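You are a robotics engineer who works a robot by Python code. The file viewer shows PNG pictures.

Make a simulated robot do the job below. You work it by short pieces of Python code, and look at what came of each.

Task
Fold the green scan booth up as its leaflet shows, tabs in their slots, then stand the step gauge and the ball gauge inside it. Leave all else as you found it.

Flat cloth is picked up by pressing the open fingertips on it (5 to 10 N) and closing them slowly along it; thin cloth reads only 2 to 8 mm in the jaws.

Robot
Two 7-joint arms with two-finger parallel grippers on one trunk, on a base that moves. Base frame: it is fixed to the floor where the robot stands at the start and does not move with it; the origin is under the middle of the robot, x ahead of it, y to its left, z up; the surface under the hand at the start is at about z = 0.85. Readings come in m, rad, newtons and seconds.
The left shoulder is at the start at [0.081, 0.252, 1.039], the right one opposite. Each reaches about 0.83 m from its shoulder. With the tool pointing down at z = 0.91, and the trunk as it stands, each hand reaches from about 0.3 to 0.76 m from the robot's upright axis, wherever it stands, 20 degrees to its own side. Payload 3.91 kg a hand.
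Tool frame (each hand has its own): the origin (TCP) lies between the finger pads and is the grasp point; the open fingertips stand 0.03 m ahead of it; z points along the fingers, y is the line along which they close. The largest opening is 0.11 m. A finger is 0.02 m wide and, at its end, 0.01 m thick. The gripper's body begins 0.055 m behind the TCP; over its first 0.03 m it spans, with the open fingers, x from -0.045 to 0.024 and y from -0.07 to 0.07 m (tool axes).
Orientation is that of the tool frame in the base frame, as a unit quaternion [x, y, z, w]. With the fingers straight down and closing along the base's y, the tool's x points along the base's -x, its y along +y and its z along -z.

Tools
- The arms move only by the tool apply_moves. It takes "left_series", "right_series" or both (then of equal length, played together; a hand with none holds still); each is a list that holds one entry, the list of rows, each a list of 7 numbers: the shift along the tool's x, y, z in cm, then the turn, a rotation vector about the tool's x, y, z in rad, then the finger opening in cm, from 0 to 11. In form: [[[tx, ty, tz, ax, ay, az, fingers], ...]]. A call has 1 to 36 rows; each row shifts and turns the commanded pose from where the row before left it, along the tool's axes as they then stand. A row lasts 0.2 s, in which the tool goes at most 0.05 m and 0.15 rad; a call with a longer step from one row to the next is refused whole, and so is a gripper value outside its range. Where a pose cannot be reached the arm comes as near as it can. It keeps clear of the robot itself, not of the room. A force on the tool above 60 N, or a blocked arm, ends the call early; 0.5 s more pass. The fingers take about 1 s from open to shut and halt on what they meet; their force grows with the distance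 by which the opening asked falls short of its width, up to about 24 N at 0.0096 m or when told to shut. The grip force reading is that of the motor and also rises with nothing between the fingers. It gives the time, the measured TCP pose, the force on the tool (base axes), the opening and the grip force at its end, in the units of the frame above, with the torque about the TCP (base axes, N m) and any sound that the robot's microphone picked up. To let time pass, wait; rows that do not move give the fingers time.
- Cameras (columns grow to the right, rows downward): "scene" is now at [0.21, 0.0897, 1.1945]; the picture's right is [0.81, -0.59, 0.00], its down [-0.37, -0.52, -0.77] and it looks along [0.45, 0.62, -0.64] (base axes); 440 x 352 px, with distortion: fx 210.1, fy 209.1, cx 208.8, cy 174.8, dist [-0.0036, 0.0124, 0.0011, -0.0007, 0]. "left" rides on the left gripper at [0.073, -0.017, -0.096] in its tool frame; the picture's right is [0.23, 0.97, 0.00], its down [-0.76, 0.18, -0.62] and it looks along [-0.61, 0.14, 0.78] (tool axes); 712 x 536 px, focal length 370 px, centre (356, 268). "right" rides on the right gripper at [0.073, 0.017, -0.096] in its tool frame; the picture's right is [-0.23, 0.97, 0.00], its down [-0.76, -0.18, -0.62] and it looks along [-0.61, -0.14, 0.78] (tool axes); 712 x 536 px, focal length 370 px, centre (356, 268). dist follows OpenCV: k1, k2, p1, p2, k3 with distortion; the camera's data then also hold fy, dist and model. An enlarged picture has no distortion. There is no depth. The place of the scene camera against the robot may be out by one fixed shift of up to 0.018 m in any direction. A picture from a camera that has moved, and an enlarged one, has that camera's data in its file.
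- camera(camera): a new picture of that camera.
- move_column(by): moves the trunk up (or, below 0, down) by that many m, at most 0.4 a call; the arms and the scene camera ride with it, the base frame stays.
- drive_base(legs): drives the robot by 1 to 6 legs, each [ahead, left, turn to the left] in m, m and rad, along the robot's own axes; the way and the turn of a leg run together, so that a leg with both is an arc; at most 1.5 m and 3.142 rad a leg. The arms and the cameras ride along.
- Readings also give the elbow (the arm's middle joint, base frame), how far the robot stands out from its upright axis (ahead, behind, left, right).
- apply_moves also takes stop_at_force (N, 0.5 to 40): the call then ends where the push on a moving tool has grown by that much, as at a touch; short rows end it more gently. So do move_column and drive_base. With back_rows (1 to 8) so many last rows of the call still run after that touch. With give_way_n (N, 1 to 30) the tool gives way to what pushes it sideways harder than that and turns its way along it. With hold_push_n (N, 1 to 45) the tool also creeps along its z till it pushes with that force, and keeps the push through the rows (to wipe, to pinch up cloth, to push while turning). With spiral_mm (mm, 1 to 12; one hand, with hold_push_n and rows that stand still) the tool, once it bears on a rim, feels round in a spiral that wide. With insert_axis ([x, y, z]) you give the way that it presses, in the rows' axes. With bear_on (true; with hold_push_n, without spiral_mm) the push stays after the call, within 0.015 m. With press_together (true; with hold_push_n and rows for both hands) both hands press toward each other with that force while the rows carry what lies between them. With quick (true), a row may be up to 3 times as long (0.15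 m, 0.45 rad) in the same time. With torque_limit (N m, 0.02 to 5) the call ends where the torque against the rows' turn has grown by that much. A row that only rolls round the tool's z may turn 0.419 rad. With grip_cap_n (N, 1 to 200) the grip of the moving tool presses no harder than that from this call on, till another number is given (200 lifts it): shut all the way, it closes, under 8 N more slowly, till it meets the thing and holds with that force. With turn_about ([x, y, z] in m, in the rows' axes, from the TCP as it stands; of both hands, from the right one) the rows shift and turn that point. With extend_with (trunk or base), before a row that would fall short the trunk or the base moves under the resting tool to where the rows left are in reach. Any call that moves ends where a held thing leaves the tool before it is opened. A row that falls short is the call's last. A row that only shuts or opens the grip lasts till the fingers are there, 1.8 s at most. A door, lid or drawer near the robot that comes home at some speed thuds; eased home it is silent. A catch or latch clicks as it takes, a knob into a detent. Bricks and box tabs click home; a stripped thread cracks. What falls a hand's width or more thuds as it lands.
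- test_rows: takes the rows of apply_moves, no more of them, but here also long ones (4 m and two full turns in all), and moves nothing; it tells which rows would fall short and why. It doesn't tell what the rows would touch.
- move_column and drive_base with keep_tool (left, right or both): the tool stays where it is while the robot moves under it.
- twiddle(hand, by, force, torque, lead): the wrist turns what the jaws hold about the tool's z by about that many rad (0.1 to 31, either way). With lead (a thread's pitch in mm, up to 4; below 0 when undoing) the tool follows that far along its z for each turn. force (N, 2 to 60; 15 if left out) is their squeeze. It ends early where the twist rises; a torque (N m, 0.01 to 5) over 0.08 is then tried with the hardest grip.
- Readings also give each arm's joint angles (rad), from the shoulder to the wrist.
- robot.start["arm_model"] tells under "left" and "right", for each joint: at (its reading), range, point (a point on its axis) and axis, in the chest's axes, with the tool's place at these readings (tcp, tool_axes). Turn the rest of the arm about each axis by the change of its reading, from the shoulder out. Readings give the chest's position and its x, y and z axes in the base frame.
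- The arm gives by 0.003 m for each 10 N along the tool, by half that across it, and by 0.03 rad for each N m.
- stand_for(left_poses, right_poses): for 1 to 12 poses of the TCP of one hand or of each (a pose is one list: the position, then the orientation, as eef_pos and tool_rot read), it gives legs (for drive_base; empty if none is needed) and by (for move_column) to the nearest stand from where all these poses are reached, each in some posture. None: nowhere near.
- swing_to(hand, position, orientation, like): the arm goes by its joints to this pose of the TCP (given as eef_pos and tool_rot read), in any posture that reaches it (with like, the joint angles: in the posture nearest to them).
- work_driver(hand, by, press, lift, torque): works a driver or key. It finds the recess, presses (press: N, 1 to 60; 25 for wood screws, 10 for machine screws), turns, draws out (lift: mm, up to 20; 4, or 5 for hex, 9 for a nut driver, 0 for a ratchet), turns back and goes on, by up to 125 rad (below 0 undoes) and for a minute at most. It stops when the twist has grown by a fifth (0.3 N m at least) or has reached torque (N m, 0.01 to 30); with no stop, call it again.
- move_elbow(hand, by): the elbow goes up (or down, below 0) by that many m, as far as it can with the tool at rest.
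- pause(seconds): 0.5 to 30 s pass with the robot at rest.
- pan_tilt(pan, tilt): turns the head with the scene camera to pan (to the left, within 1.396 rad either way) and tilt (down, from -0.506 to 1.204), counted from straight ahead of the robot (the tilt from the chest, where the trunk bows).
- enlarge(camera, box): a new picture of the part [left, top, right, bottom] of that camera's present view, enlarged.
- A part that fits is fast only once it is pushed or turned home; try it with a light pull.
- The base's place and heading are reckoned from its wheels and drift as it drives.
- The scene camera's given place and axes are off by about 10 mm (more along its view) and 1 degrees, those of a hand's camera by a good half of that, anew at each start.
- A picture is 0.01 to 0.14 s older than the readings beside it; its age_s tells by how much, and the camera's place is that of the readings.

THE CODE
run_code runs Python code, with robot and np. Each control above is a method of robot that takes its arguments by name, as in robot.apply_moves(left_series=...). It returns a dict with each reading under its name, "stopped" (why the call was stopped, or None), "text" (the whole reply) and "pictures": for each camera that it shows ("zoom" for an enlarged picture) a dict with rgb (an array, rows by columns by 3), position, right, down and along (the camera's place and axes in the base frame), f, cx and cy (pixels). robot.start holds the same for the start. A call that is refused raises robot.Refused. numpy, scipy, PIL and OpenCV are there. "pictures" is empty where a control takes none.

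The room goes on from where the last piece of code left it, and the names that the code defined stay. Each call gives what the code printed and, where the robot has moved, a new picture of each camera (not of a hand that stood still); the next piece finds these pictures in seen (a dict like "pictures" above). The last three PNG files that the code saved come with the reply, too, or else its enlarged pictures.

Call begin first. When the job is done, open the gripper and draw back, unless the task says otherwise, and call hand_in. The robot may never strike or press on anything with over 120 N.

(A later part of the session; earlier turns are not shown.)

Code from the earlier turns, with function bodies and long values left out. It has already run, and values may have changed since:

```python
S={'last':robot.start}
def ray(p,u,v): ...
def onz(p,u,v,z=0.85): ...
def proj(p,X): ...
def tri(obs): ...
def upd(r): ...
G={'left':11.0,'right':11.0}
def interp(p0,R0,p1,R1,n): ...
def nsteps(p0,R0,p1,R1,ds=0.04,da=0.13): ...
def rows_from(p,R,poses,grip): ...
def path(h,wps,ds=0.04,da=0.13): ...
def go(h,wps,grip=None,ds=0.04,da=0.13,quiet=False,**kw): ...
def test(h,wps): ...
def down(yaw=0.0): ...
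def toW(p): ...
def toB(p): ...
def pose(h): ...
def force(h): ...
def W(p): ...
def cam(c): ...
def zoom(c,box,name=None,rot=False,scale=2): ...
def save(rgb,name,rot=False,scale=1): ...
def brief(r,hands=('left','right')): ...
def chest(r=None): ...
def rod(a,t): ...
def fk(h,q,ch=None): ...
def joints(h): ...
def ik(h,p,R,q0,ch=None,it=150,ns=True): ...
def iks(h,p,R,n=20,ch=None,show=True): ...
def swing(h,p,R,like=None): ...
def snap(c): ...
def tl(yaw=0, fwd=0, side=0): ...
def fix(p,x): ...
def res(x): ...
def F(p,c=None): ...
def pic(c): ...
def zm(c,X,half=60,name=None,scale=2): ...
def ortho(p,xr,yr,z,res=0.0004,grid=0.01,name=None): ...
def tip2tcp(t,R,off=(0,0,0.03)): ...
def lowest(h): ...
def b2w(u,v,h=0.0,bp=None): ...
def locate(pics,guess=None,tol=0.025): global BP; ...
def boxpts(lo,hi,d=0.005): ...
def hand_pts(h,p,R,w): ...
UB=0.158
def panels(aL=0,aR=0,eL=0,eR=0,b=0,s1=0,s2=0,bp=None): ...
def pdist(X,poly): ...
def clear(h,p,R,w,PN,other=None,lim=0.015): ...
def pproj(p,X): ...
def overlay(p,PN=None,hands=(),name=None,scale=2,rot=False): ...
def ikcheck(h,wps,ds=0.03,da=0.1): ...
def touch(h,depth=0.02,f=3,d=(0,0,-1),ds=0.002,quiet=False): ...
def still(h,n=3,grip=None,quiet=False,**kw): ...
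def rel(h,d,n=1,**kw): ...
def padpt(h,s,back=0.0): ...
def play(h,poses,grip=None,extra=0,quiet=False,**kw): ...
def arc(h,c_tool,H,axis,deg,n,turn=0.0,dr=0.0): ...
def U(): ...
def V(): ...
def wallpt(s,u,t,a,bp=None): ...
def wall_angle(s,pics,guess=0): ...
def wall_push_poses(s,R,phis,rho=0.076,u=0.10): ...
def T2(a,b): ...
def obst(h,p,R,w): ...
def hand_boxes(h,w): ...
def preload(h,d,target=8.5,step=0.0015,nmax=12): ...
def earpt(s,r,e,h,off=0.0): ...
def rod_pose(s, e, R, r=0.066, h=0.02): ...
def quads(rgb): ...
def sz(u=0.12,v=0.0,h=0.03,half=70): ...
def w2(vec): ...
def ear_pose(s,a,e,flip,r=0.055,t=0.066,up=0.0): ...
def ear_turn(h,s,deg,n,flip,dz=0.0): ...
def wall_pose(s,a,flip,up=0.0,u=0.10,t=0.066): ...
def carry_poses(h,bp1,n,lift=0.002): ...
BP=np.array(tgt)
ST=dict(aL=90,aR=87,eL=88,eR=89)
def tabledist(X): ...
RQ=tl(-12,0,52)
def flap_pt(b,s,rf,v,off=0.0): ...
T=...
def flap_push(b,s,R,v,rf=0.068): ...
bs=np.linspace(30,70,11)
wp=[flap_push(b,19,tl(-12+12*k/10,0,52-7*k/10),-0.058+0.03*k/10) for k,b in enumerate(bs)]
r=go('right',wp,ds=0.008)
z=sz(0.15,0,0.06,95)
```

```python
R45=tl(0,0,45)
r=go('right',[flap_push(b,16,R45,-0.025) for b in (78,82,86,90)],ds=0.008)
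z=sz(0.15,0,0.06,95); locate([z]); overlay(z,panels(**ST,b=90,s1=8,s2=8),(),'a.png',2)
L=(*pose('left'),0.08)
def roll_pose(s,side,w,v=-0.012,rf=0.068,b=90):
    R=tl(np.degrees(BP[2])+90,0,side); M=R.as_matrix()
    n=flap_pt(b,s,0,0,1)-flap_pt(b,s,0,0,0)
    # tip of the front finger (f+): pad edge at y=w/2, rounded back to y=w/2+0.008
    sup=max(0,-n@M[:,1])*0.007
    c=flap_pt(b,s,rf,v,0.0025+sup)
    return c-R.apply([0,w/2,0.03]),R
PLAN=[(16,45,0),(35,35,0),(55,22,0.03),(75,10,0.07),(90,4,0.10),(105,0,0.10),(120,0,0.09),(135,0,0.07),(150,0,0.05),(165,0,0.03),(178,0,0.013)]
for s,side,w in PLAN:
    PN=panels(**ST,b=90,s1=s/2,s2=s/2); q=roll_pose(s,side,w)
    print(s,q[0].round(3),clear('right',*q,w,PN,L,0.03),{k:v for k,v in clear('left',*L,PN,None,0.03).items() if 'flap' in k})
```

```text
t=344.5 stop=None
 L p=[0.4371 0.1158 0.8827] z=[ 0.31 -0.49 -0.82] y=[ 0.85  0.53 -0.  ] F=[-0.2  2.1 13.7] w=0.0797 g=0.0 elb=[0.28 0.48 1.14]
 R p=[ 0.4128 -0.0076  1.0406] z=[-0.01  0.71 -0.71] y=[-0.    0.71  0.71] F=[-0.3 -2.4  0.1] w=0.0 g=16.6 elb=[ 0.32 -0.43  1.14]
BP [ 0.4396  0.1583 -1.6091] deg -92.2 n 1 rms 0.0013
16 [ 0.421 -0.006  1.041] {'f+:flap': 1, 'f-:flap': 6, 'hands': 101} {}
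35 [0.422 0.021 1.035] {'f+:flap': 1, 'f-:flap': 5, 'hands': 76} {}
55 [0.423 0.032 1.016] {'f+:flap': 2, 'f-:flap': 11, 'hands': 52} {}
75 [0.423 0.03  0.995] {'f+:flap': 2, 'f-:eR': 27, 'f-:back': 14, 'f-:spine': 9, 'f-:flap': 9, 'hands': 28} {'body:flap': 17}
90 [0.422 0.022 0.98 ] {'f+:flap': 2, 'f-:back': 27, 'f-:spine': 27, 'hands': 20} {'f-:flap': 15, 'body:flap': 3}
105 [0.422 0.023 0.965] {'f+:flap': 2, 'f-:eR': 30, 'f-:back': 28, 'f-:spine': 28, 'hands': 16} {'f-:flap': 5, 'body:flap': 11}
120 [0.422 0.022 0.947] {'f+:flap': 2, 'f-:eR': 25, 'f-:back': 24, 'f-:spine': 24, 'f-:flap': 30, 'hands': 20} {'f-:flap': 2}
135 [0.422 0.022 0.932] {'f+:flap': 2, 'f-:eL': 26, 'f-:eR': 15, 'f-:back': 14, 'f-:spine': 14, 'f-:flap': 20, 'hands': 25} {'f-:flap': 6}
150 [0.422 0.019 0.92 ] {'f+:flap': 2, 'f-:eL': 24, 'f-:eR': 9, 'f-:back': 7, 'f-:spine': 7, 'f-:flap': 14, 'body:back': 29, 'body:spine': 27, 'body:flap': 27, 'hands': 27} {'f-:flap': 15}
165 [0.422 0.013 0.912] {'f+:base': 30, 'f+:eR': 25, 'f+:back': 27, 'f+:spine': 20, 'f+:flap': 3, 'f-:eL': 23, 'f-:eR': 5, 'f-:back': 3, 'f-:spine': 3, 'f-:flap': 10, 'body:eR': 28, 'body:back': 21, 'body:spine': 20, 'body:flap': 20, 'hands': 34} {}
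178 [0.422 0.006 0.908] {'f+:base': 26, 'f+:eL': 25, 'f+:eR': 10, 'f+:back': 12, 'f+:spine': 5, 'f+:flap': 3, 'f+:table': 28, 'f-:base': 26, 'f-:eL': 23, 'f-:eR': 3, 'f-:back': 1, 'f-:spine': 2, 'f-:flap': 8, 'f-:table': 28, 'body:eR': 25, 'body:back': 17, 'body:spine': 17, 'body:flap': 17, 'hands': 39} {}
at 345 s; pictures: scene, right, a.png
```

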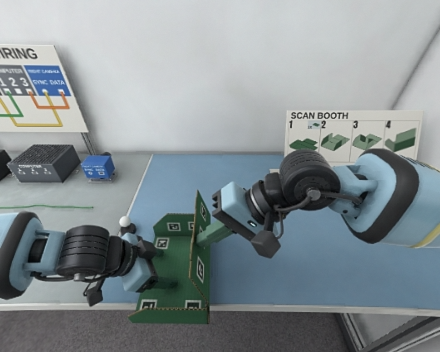

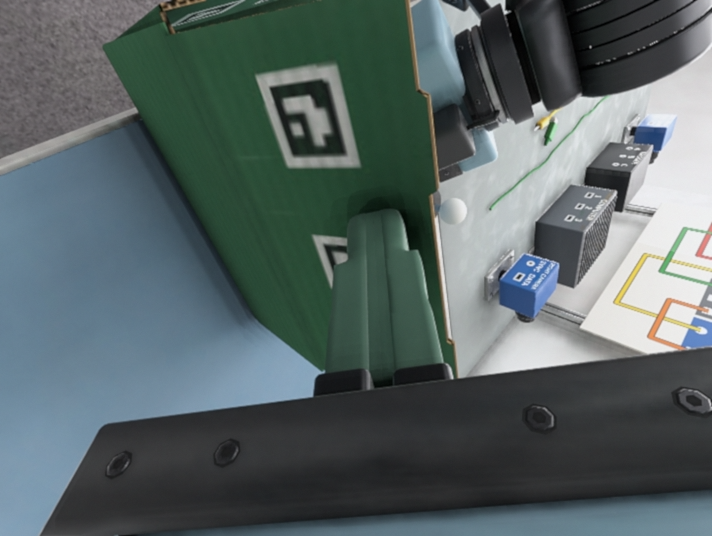

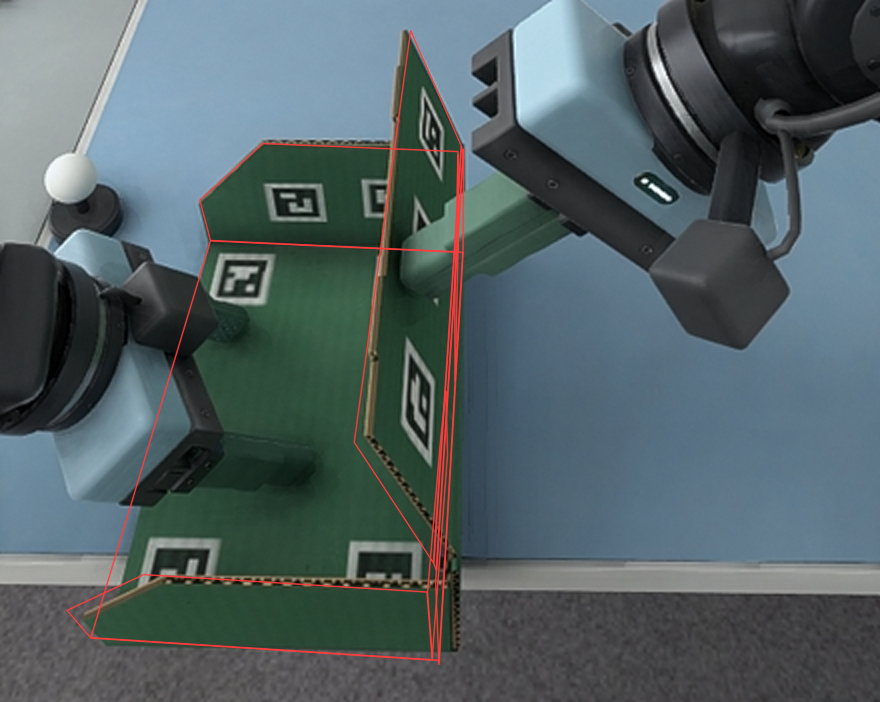

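```python
BP=np.array([0.4385,0.1565,np.radians(-90.4)])
r=go('right',[flap_push(b,s,R45,-0.025) for b,s in ((82,12),(74,8),(66,4),(58,0),(50,0),(46,0))],ds=0.012,quiet=True)
p,R=pose('left')
RHl=tl(-62,40); pHl=tip2tcp(b2w(0.028,0.005,0.007),RHl)
print(ik('left',pHl,RHl,joints('left')),obst('left',pHl,RHl,0.07),clear('left',pHl,RHl,0.07,panels(**ST),None,0.03))
L=(pHl,RHl,0.07)
for s,side,w in PLAN[3:8]:
    PN=panels(**ST,b=90,s1=s/2,s2=s/2); print(s,clear('right',*roll_pose(s,side,w),w,{},L)['hands'],{k:v for k,v in clear('left',*L,PN,None,0.04).items() if 'flap' in k})
r=go('left',[(p+[-0.003,0.005,0.02],None),(pHl+[0,0,0.018],RHl),(pHl+[0,0,0.006],RHl)],grip=7,ds=0.012,quiet=True)
r=touch('left')
r=still('left',4,hold_push_n=12,bear_on=True)
z=sz(0.15,0,0.06,95); locate([z,pic('left')]); overlay(z,panels(**ST,b=57),(),'a.png',2)
```

```text
(array([ 1.8595,  0.9258, -2.0654,  2.0843, -2.1288,  0.4423, -2.8084]), np.float64(2.7901710965759145e-16), np.float64(0.19361464687421392), array([0.2609, 0.502 , 1.1686])) {'ball': 68, 'step': 42, 'leaflet': 433} {'f+:base': 1, 'f+:table': 3, 'f-:base': 1, 'f-:table': 3}
75 64 {}
90 58 {'body:flap': 39}
105 54 {}
120 54 {'f-:flap': 35}
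135 52 {'f-:flap': 36}
t=350.6 stop=stopped in row 2 (left hand): the force on the tool changed by as much as was asked; the commanded pose now lies on the row's line, as far along as the tool got
 L p=[0.4329 0.1464 0.8825] z=[ 0.29 -0.56 -0.78] y=[ 0.88  0.47 -0.  ] F=[ 0.6 -0.3 -0.3] w=0.0699 g=0.1 elb=[0.25 0.51 1.14]
  >> stopped in row 2 (left hand): the force on the tool changed by as much as was asked; the commanded pose now lies on the row's line, as far along as the tool got
 lowest [0.476  0.1566 0.8528]
t=351.6 stop=None
 L p=[0.4358 0.1438 0.881 ] z=[ 0.3  -0.56 -0.77] y=[0.88 0.47 0.  ] F=[-1.2  4.3 10.8] w=0.0696 g=0.0 elb=[0.26 0.51 1.15]
BP [ 0.4404  0.1544 -1.582 ] deg -90.6 n 3 rms 0.0012
at 352 s; pictures: scene, right, left, a.png
```

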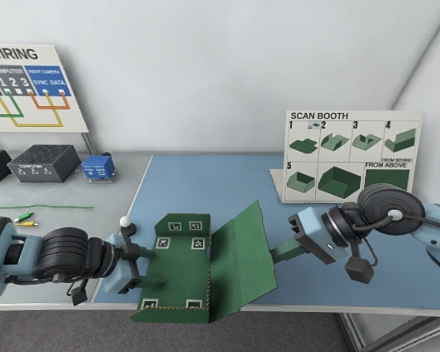

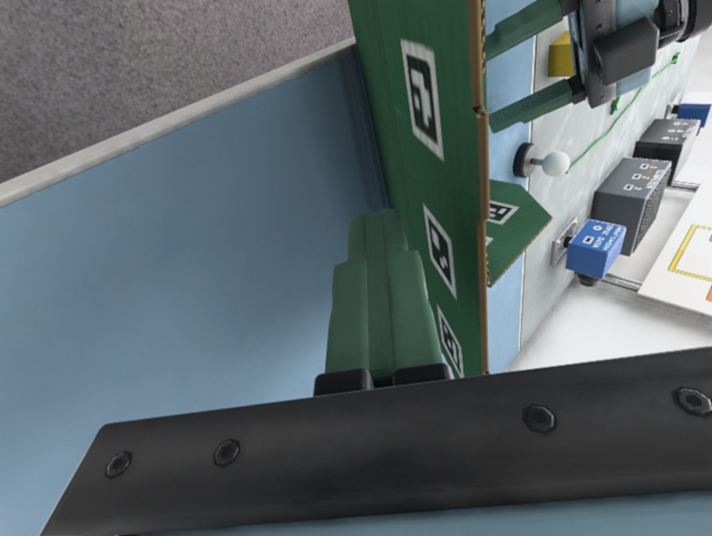

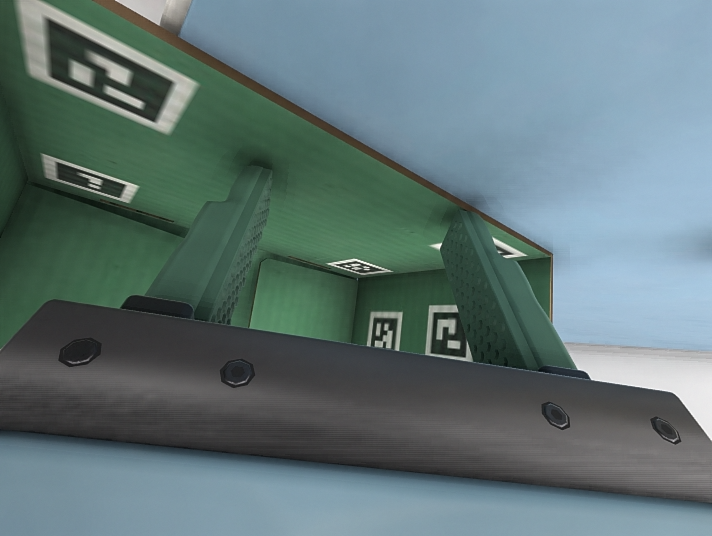

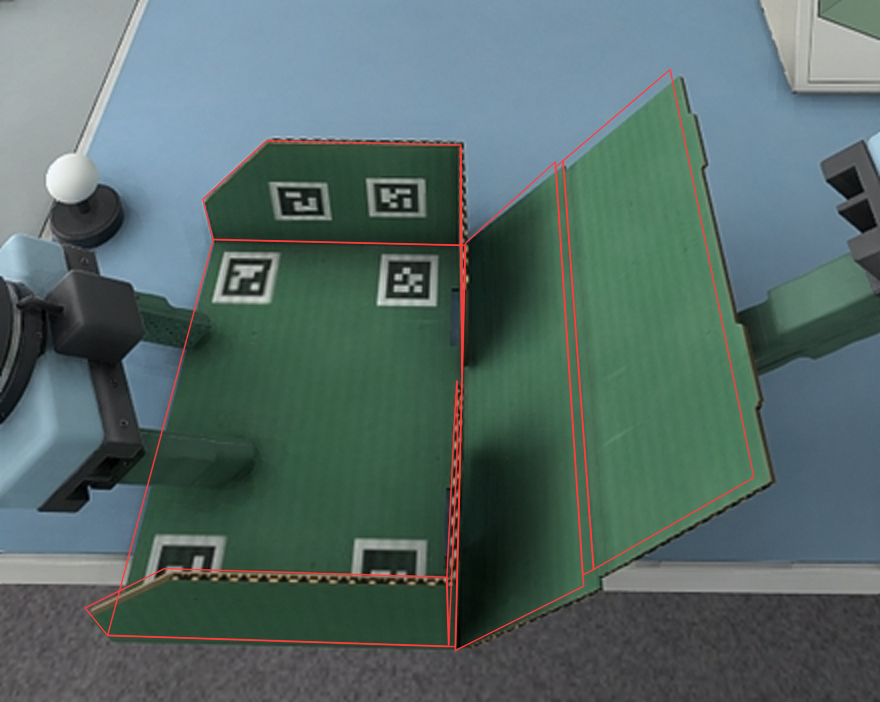

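```python
BP=np.array([0.4398,0.1545,np.radians(-90.5)])
r=go('right',[flap_push(b,s,R45,-0.015) for b,s in ((52,0),(60,3),(68,7),(76,11),(84,14),(90,16))],ds=0.010,quiet=True)
def roll_path(s0,s1,n,**kw):
    P=np.array(PLAN,float); ss=np.linspace(s0,s1,n+1)[1:]
    ws=np.interp(ss,P[:,0],P[:,2]); sd=np.interp(ss,P[:,0],P[:,1])
    return [roll_pose(s,a,w,**kw) for s,a,w in zip(ss,sd,ws)],[float(w*100) for w in ws]
ps,gs=roll_path(16,55,10); r=play('right',ps,gs,extra=1)
ps,gs=roll_path(55,88,12); r=play('right',ps,gs,extra=2)
z=sz(0.12,0,0.06,95); overlay(z,panels(**ST,b=90,s1=44,s2=44),(),'a.png',2)
overlay(pic('right'),panels(**ST,b=90,s1=44,s2=44),(),'b.png',1.5,True)
```

```text
t=357.9 stop=None
 L p=[0.4363 0.142  0.8824] z=[ 0.3  -0.56 -0.77] y=[0.88 0.47 0.  ] F=[-1.3  4.2 13.2] w=0.0693 g=0.1 elb=[0.25 0.51 1.14]
 R p=[0.4276 0.0283 1.018 ] z=[ 0.01  0.38 -0.92] y=[0.01 0.92 0.38] F=[ 1.3 -0.2  1.6] w=0.0297 g=0.9 elb=[ 0.37 -0.35  1.18]
t=360.8 stop=None
 L p=[0.436  0.1413 0.8815] z=[ 0.3  -0.56 -0.77] y=[ 0.88  0.47 -0.  ] F=[-0.9  3.5 12.5] w=0.0693 g=0.1 elb=[0.26 0.51 1.14]
 R p=[0.4258 0.0191 0.9801] z=[ 0.    0.08 -1.  ] y=[0.01 1.   0.08] F=[0.2 1.2 0.9] w=0.0964 g=0.1 elb=[ 0.38 -0.3   1.19]
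at 361 s; pictures: scene, right, a.png, b.png
```

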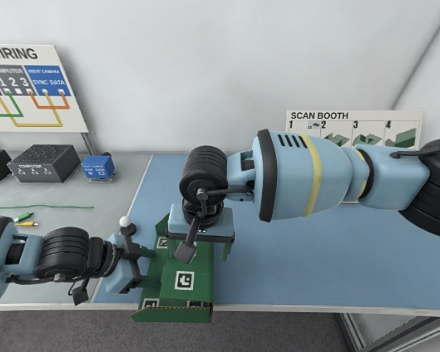

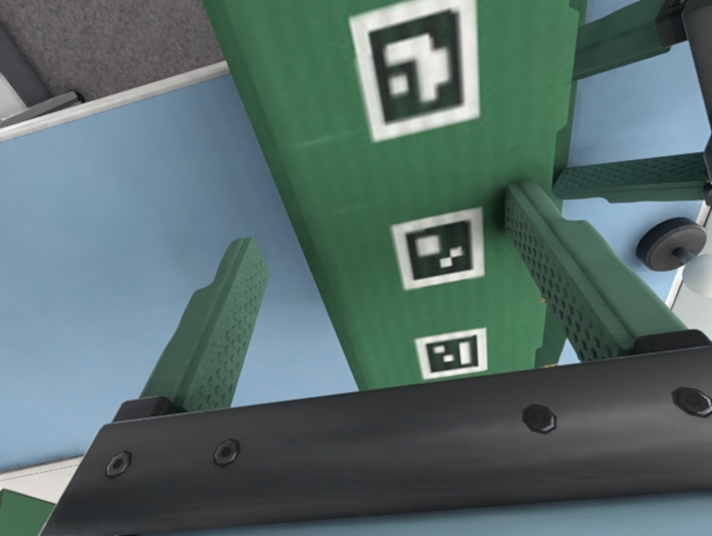

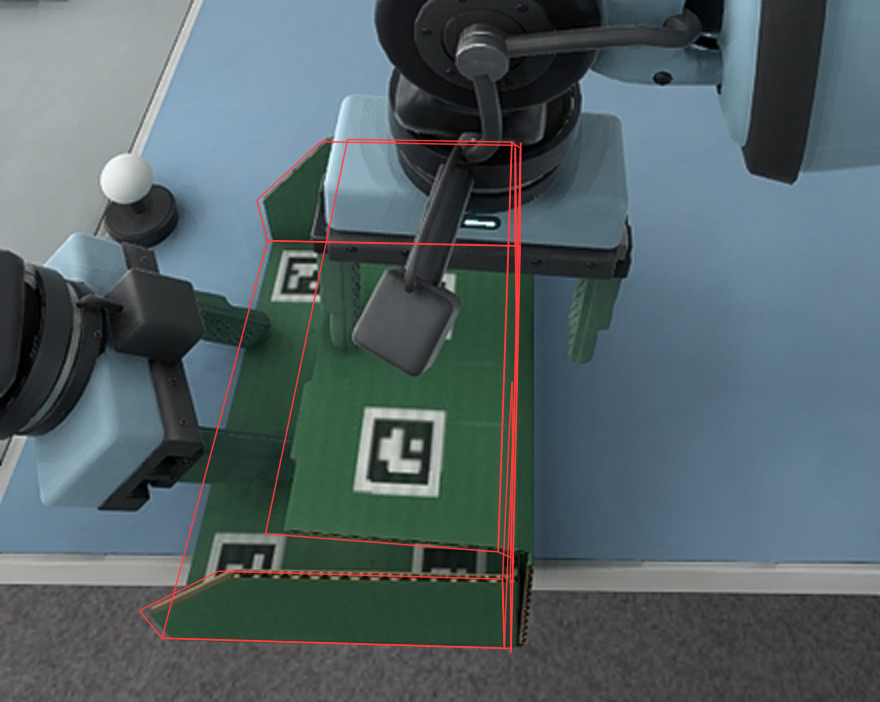

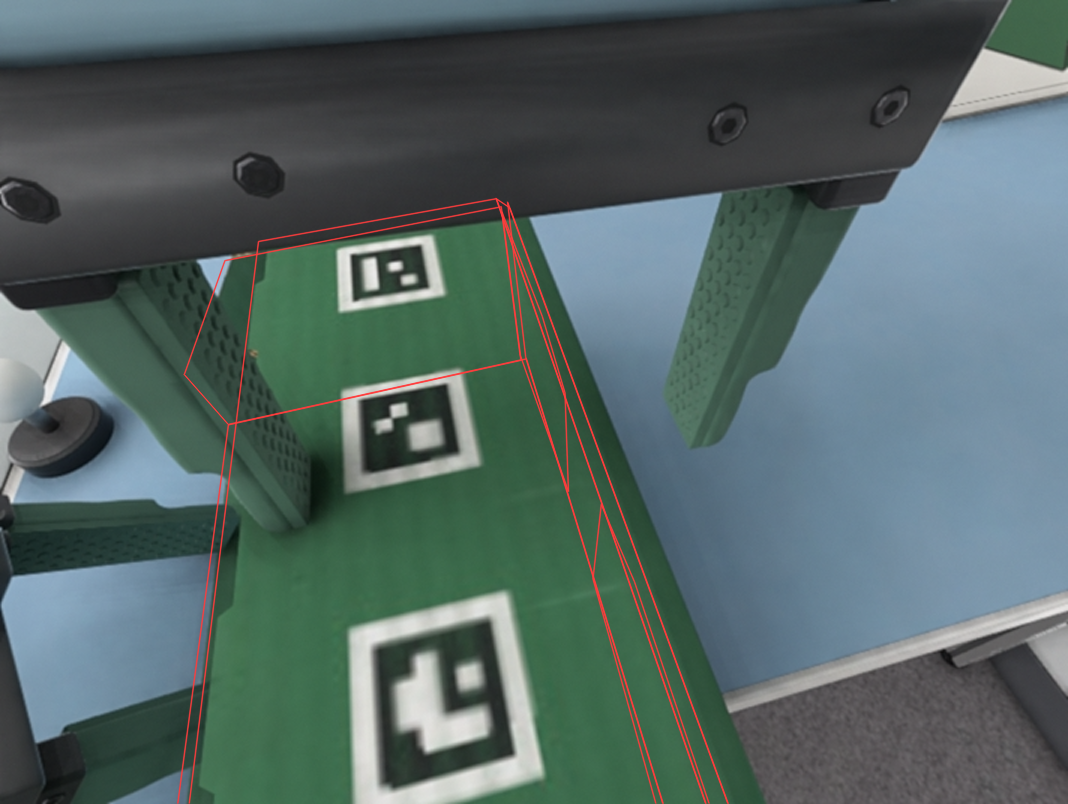

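```python
def straddle(s,ub=0.1622,rf=0.069,v=-0.012):
    c=flap_pt(90,s,rf,v,0.0025); uf=(c-b2w(0,0,0))@U(); w=ub-uf
    R=tl(np.degrees(BP[2])+90,0,0)
    return (c-R.apply([0,w/2,0.03]),R),w
ps,gs=roll_path(88,104,5); r=play('right',ps,gs,extra=1,quiet=True)
ps=[];gs=[]
for s,ub in zip(np.linspace(104,108,7)[1:],np.linspace(0.187,0.1622,7)[1:]):
    q,w=straddle(s,ub); ps.append(q); gs.append(float(w*100))
r=play('right',ps,gs,extra=2)
ps=[];gs=[]
for s in np.linspace(108,135,10)[1:]:
    q,w=straddle(s); ps.append(q); gs.append(float(w*100))
r=play('right',ps,gs,extra=2)
z=sz(0.12,0,0.06,70); overlay(z,panels(**ST,b=90,s1=67,s2=68),(),'a.png',2)
save(pic('left')['rgb'],'b.png',True,1.5)
```

```text
t=363.8 stop=None
 L p=[0.4362 0.1407 0.8815] z=[ 0.3  -0.56 -0.77] y=[ 0.88  0.47 -0.  ] F=[-1.5  1.8 14.5] w=0.0693 g=0.1 elb=[0.26 0.51 1.14]
 R p=[0.4261 0.0298 0.9599] z=[-0. -0. -1.] y=[ 0.01  1.   -0.  ] F=[-0.8 -1.6  2.7] w=0.0761 g=0.5 elb=[ 0.38 -0.27  1.19]
t=366.1 stop=None
 L p=[0.4374 0.1416 0.8816] z=[ 0.3  -0.56 -0.77] y=[ 0.88  0.47 -0.  ] F=[-1.9  1.7 12. ] w=0.0693 g=0.1 elb=[0.26 0.51 1.14]
 R p=[0.4263 0.0207 0.9317] z=[-0.  0. -1.] y=[0.01 1.   0.  ] F=[ 1.3 -2.4  4.2] w=0.0613 g=1.6 elb=[ 0.38 -0.28  1.17]
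at 366 s; pictures: scene, right, a.png, b.png
```

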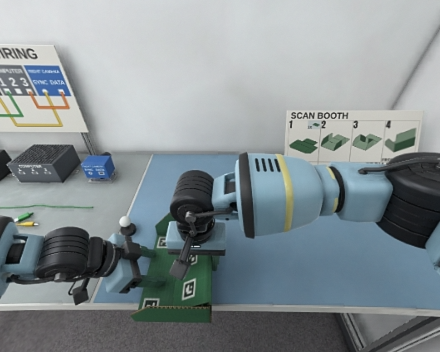

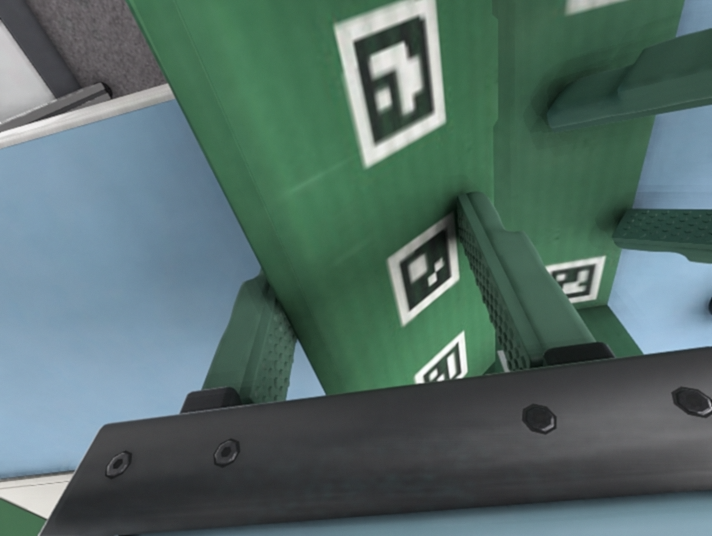

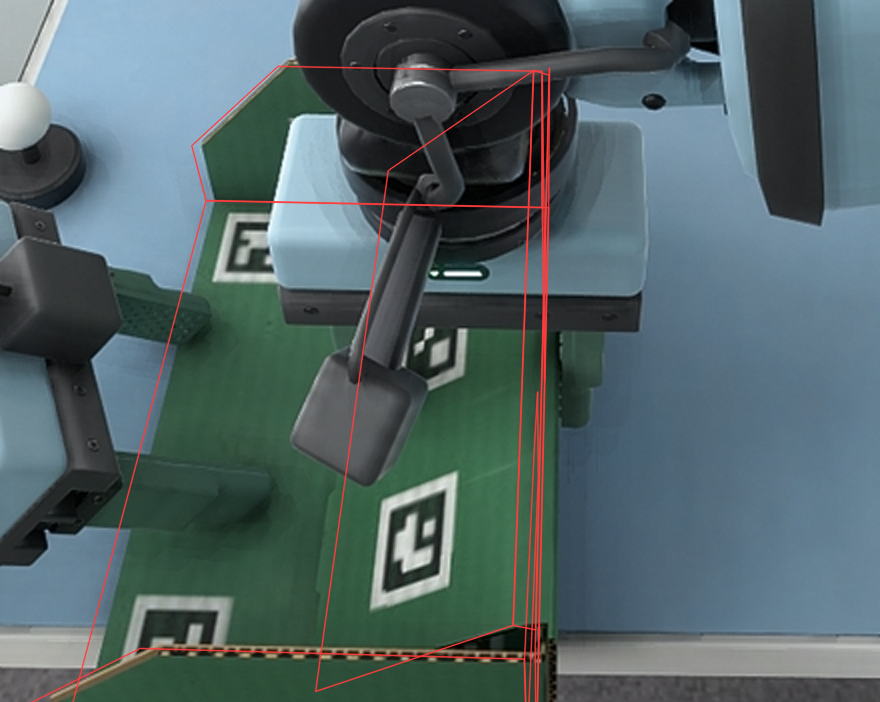

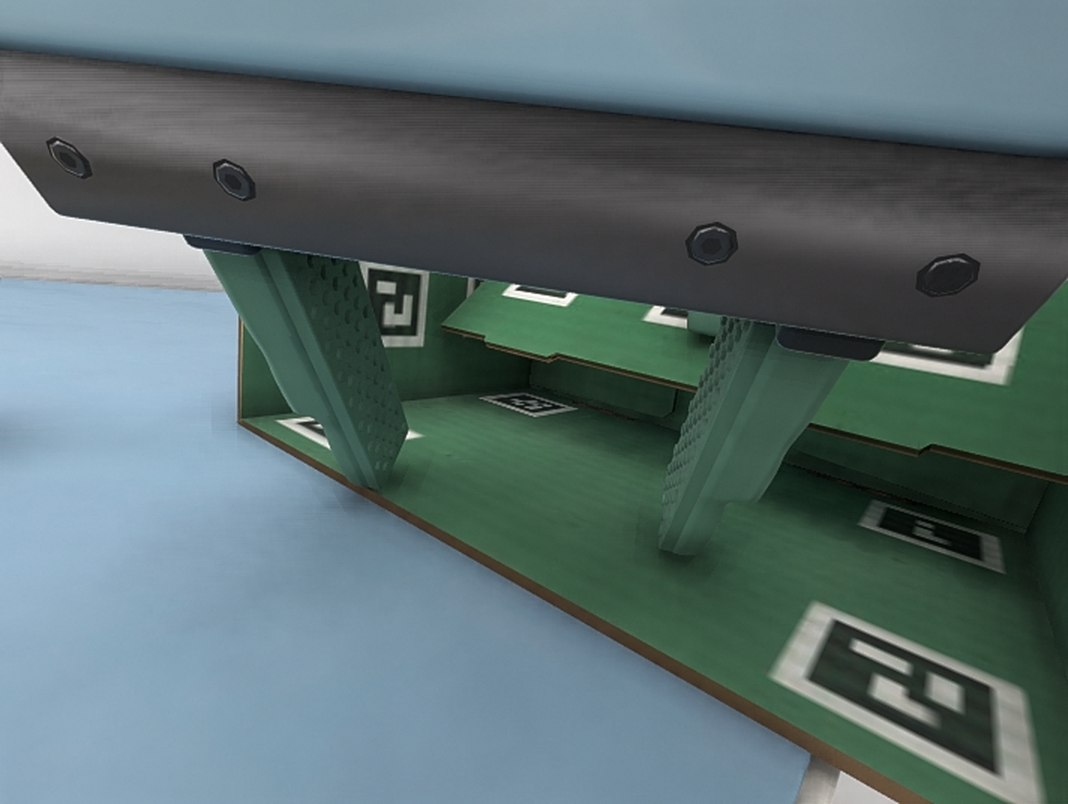

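```python
ps=[];gs=[]
for s in np.linspace(135,164,11)[1:]:
    q,w=straddle(s); ps.append(q); gs.append(float(w*100))
r=play('right',ps,gs,extra=2); print(gs[-1])
save(pic('left')['rgb'],'b.png',True,1.5)
z=zm('left',b2w(0.15,0.03,0.005),110); save(z['rgb'],'a.png',True,1.5)
```

```text
t=368.6 stop=None
 L p=[0.4374 0.1421 0.8816] z=[ 0.3  -0.56 -0.77] y=[0.88 0.47 0.  ] F=[ 0.5  2.7 11.5] w=0.0693 g=0.2 elb=[0.25 0.51 1.14]
 R p=[0.4261 0.0083 0.9112] z=[-0.   -0.01 -1.  ] y=[ 0.01  1.   -0.01] F=[ 0.5 -4.8  5.4] w=0.0341 g=4.0 elb=[ 0.38 -0.29  1.16]
3.255400827240973
at 369 s; pictures: scene, right, b.png, a.png
```

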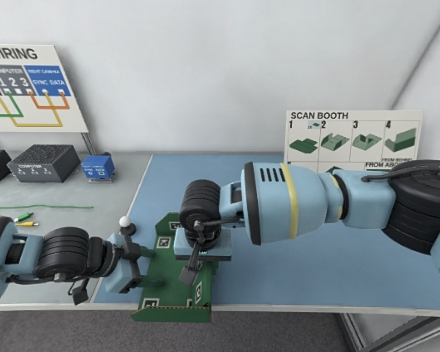

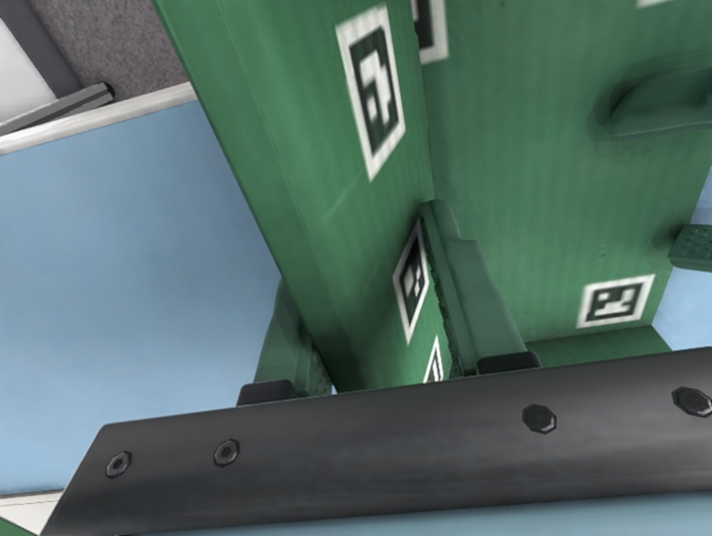

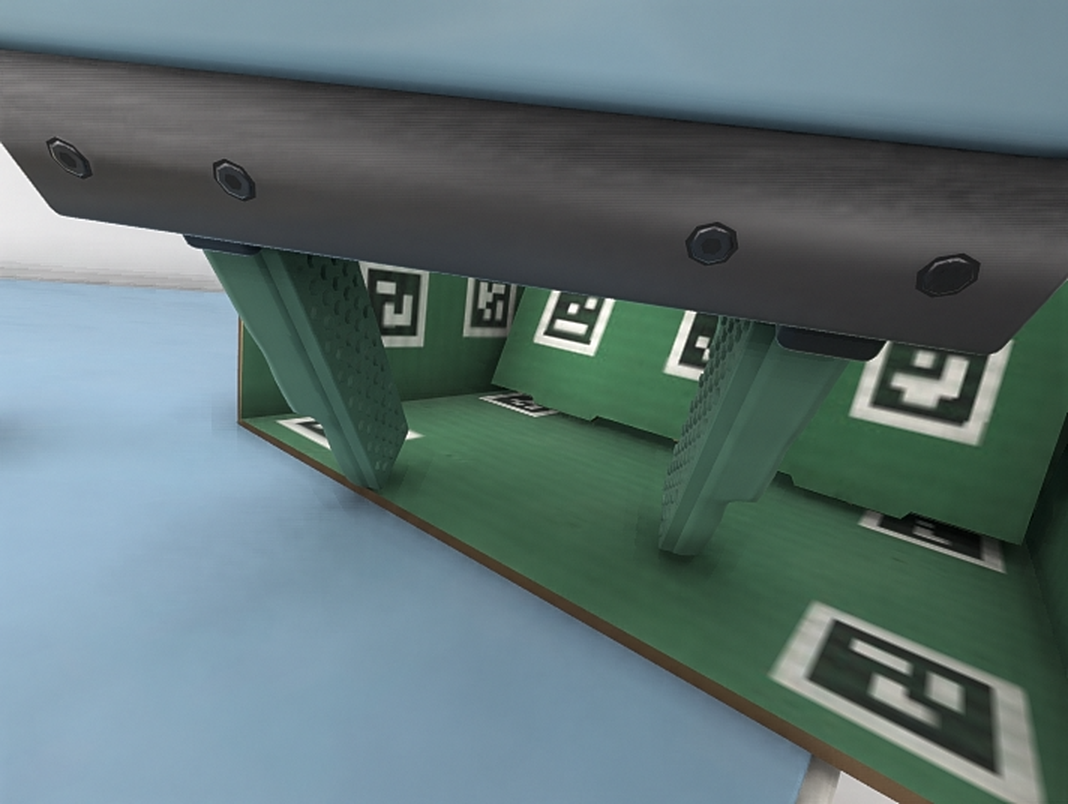

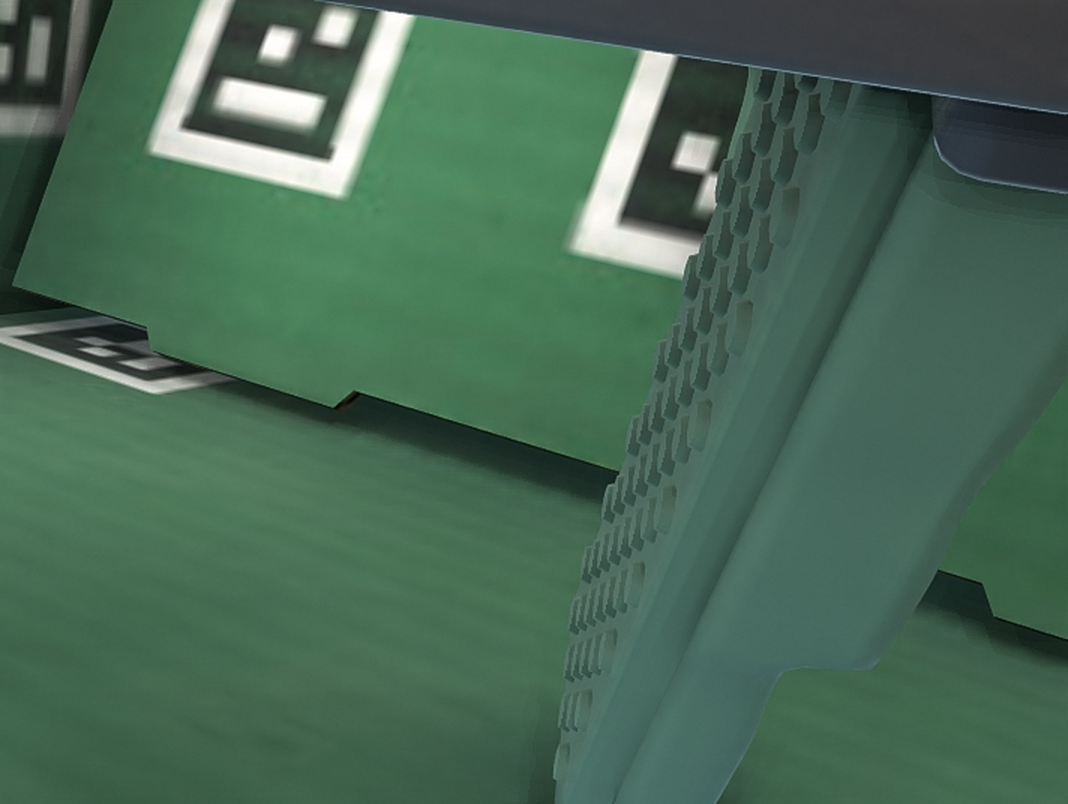

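```python
def squeeze(w1,n,shift=0.0,dz=0.0):
    p,R=pose('right'); w0=G['right']/100; ps=[];gs=[]
    for k in range(1,n+1):
        w=w0+(w1-w0)*k/n; ps.append((p+U()*((w0-w)/2+shift*k/n)+[0,0,dz*k/n],R)); gs.append(float(w*100))
    return play('right',ps,gs,extra=3)
r=squeeze(0.020,4,0.0015,-0.001)
z=zm('left',b2w(0.15,0.03,0.005),110); save(z['rgb'],'a.png',True,1.2)
r=squeeze(0.011,3,0.0,0.0)
z=zm('left',b2w(0.15,0.03,0.005),110); save(z['rgb'],'b.png',True,1.2)
```

```text
t=370.1 stop=None
 L p=[0.4368 0.142  0.882 ] z=[ 0.3  -0.56 -0.77] y=[0.88 0.47 0.  ] F=[-1.7  5.5 14.7] w=0.0693 g=0.0 elb=[0.25 0.5  1.14]
 R p=[0.4266 0.0038 0.9116] z=[ 0.    0.01 -1.  ] y=[0.01 1.   0.01] F=[-0.5  1.   6.6] w=0.0266 g=12.7 elb=[ 0.37 -0.3   1.16]
t=371.4 stop=None
 L p=[0.437  0.1384 0.8819] z=[ 0.3  -0.57 -0.77] y=[0.88 0.47 0.  ] F=[-1.9 -0.4 13.8] w=0.0693 g=0.0 elb=[0.26 0.5  1.14]
 R p=[ 0.4259 -0.0001  0.9124] z=[ 0.    0.02 -1.  ] y=[0.01 1.   0.02] F=[0.2 5.8 3.4] w=0.0252 g=21.0 elb=[ 0.38 -0.3   1.16]
at 371 s; pictures: scene, right, a.png, b.png
```

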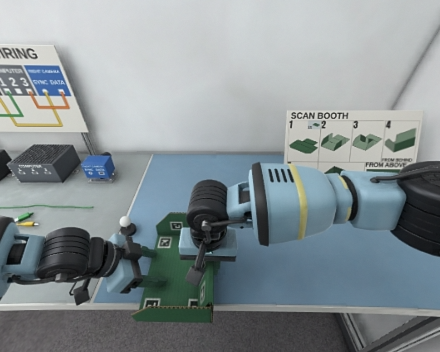

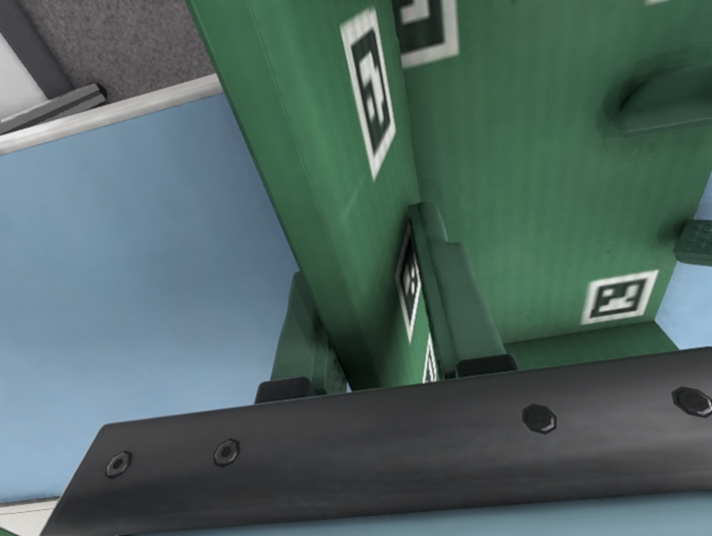

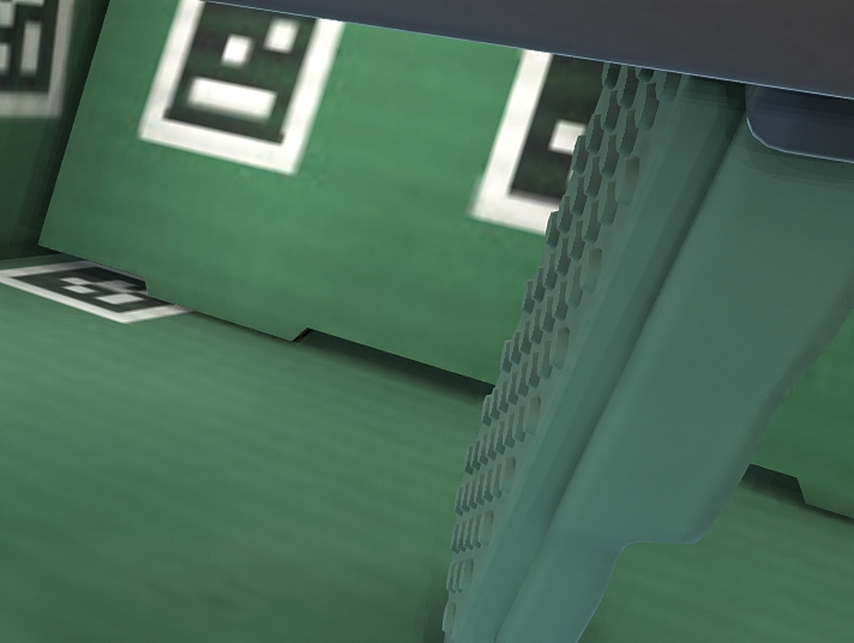

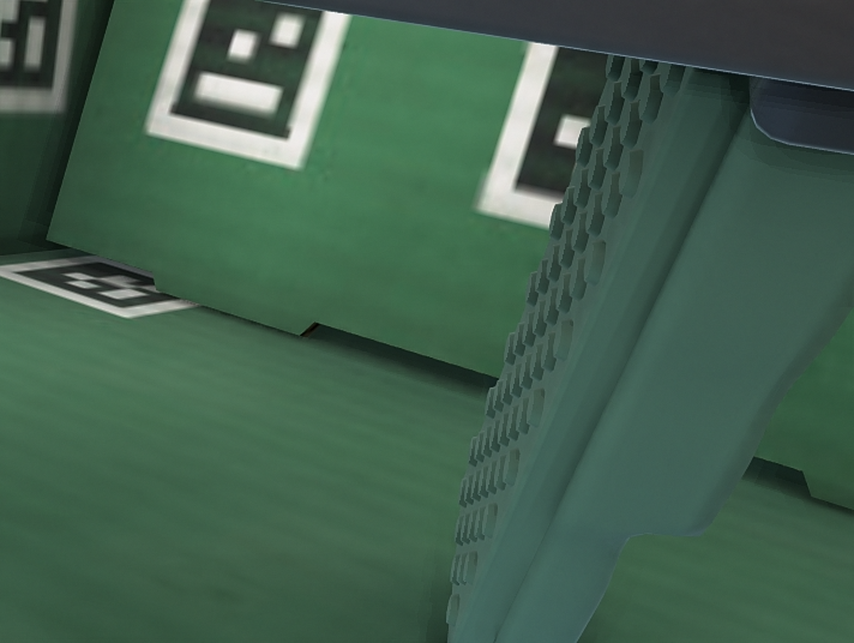

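```python
z=zm('scene',b2w(0.15,-0.10,0.075),22,'a.png',2)
z=zm('left',b2w(0.15,-0.07,0.02),100); save(z['rgb'],'b.png',True,1.3)
z=zm('right',(300,90),110); save(z['rgb'],'c.png',True,1.3)
print(S['last']['right_wrist_torque'])
```

```text
[0.44, 0.21, -0.09]
at 371 s; pictures: a.png, b.png, c.png
```

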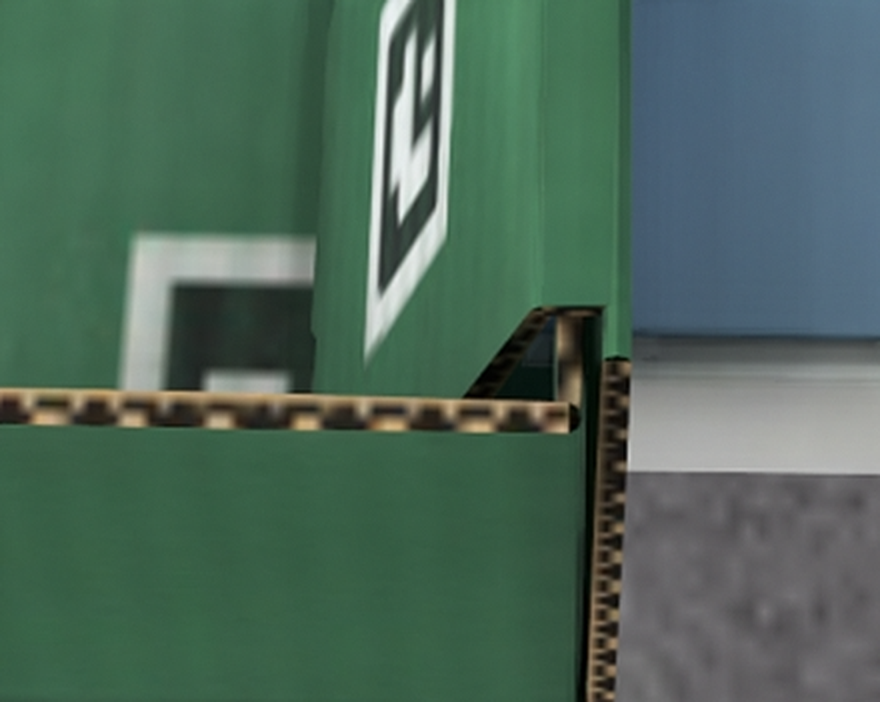

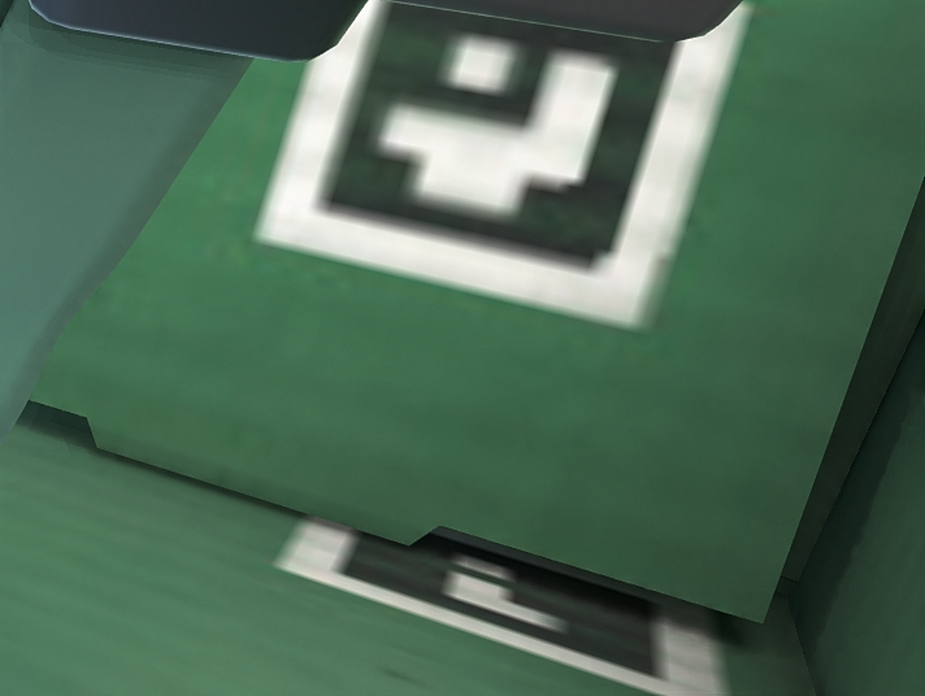

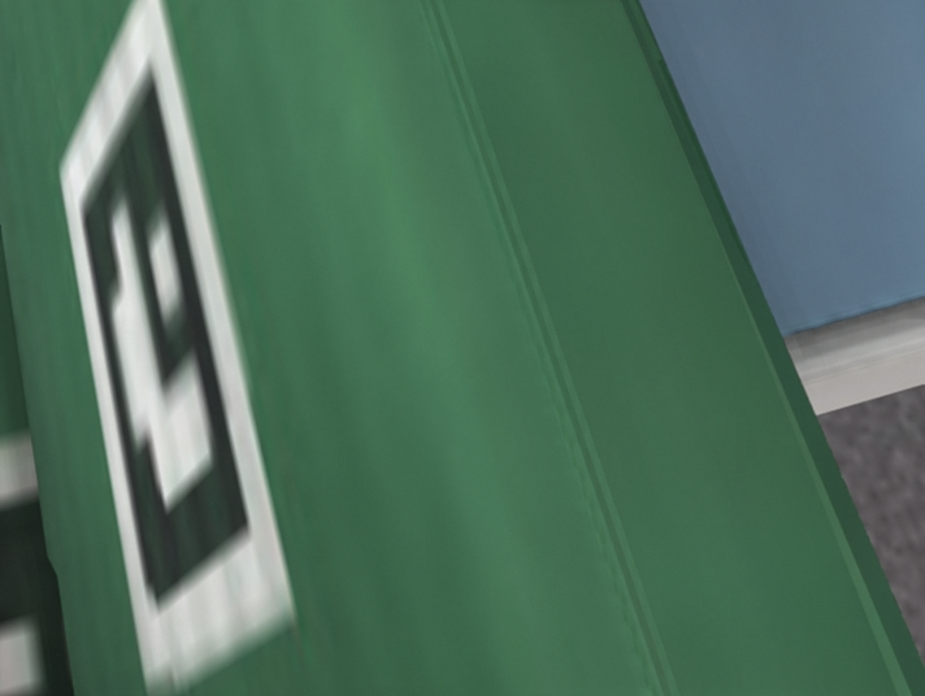

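```python
r=rel('right',[0,0.002,0],1,extra=1,quiet=True)
G['right']=0.5
for k in range(3):
    p,R=pose('right'); w=S['last']['right_grip_width']; c=p+R.apply([0,-w/2,0.03])
    r=play('right',arc('right',[0,0,0],c,[1,0,0],3,2,turn=3),extra=2); print(r['right_wrist_torque'])
    if r['right_grip_width']<0.016: break
z=zm('left',b2w(0.15,0.03,0.005),110); save(z['rgb'],'b.png',True,1.2)
z=zm('scene',b2w(0.15,-0.10,0.075),22,'a.png',2)
```

```text
t=372.8 stop=None
 L p=[0.4371 0.1383 0.882 ] z=[ 0.3  -0.57 -0.77] y=[ 0.88  0.47 -0.  ] F=[-1.3 -0.1 13.4] w=0.0693 g=0.0 elb=[0.26 0.5  1.14]
 R p=[ 0.4265 -0.0016  0.9117] z=[ 0.01  0.05 -1.  ] y=[0.01 1.   0.05] F=[ 1.4 -1.9  6. ] w=0.0226 g=20.2 elb=[ 0.37 -0.31  1.16]
[-0.06, 0.06, -0.02]
t=373.8 stop=None
 L p=[0.4372 0.1383 0.882 ] z=[ 0.3  -0.57 -0.77] y=[ 0.89  0.46 -0.  ] F=[-0.2  1.  14.3] w=0.0693 g=0.0 elb=[0.26 0.5  1.14]
 R p=[ 0.4266 -0.0038  0.9115] z=[ 0.01  0.09 -1.  ] y=[0.01 1.   0.09] F=[ 1.2 -3.3  6.7] w=0.0197 g=23.3 elb=[ 0.37 -0.32  1.16]
[-0.13, -0.19, 0.01]
t=374.6 stop=None
 L p=[0.4372 0.1384 0.8819] z=[ 0.3  -0.57 -0.77] y=[ 0.89  0.46 -0.  ] F=[-1.7  2.8 16. ] w=0.0693 g=0.1 elb=[0.26 0.5  1.15]
 R p=[ 0.4271 -0.0055  0.9119] z=[ 0.    0.14 -0.99] y=[0.01 0.99 0.14] F=[ 2.2 -4.7  5.2] w=0.0177 g=18.2 elb=[ 0.37 -0.33  1.16]
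[-0.44, -0.12, 0.14]
at 375 s; pictures: scene, right, b.png, a.png
```

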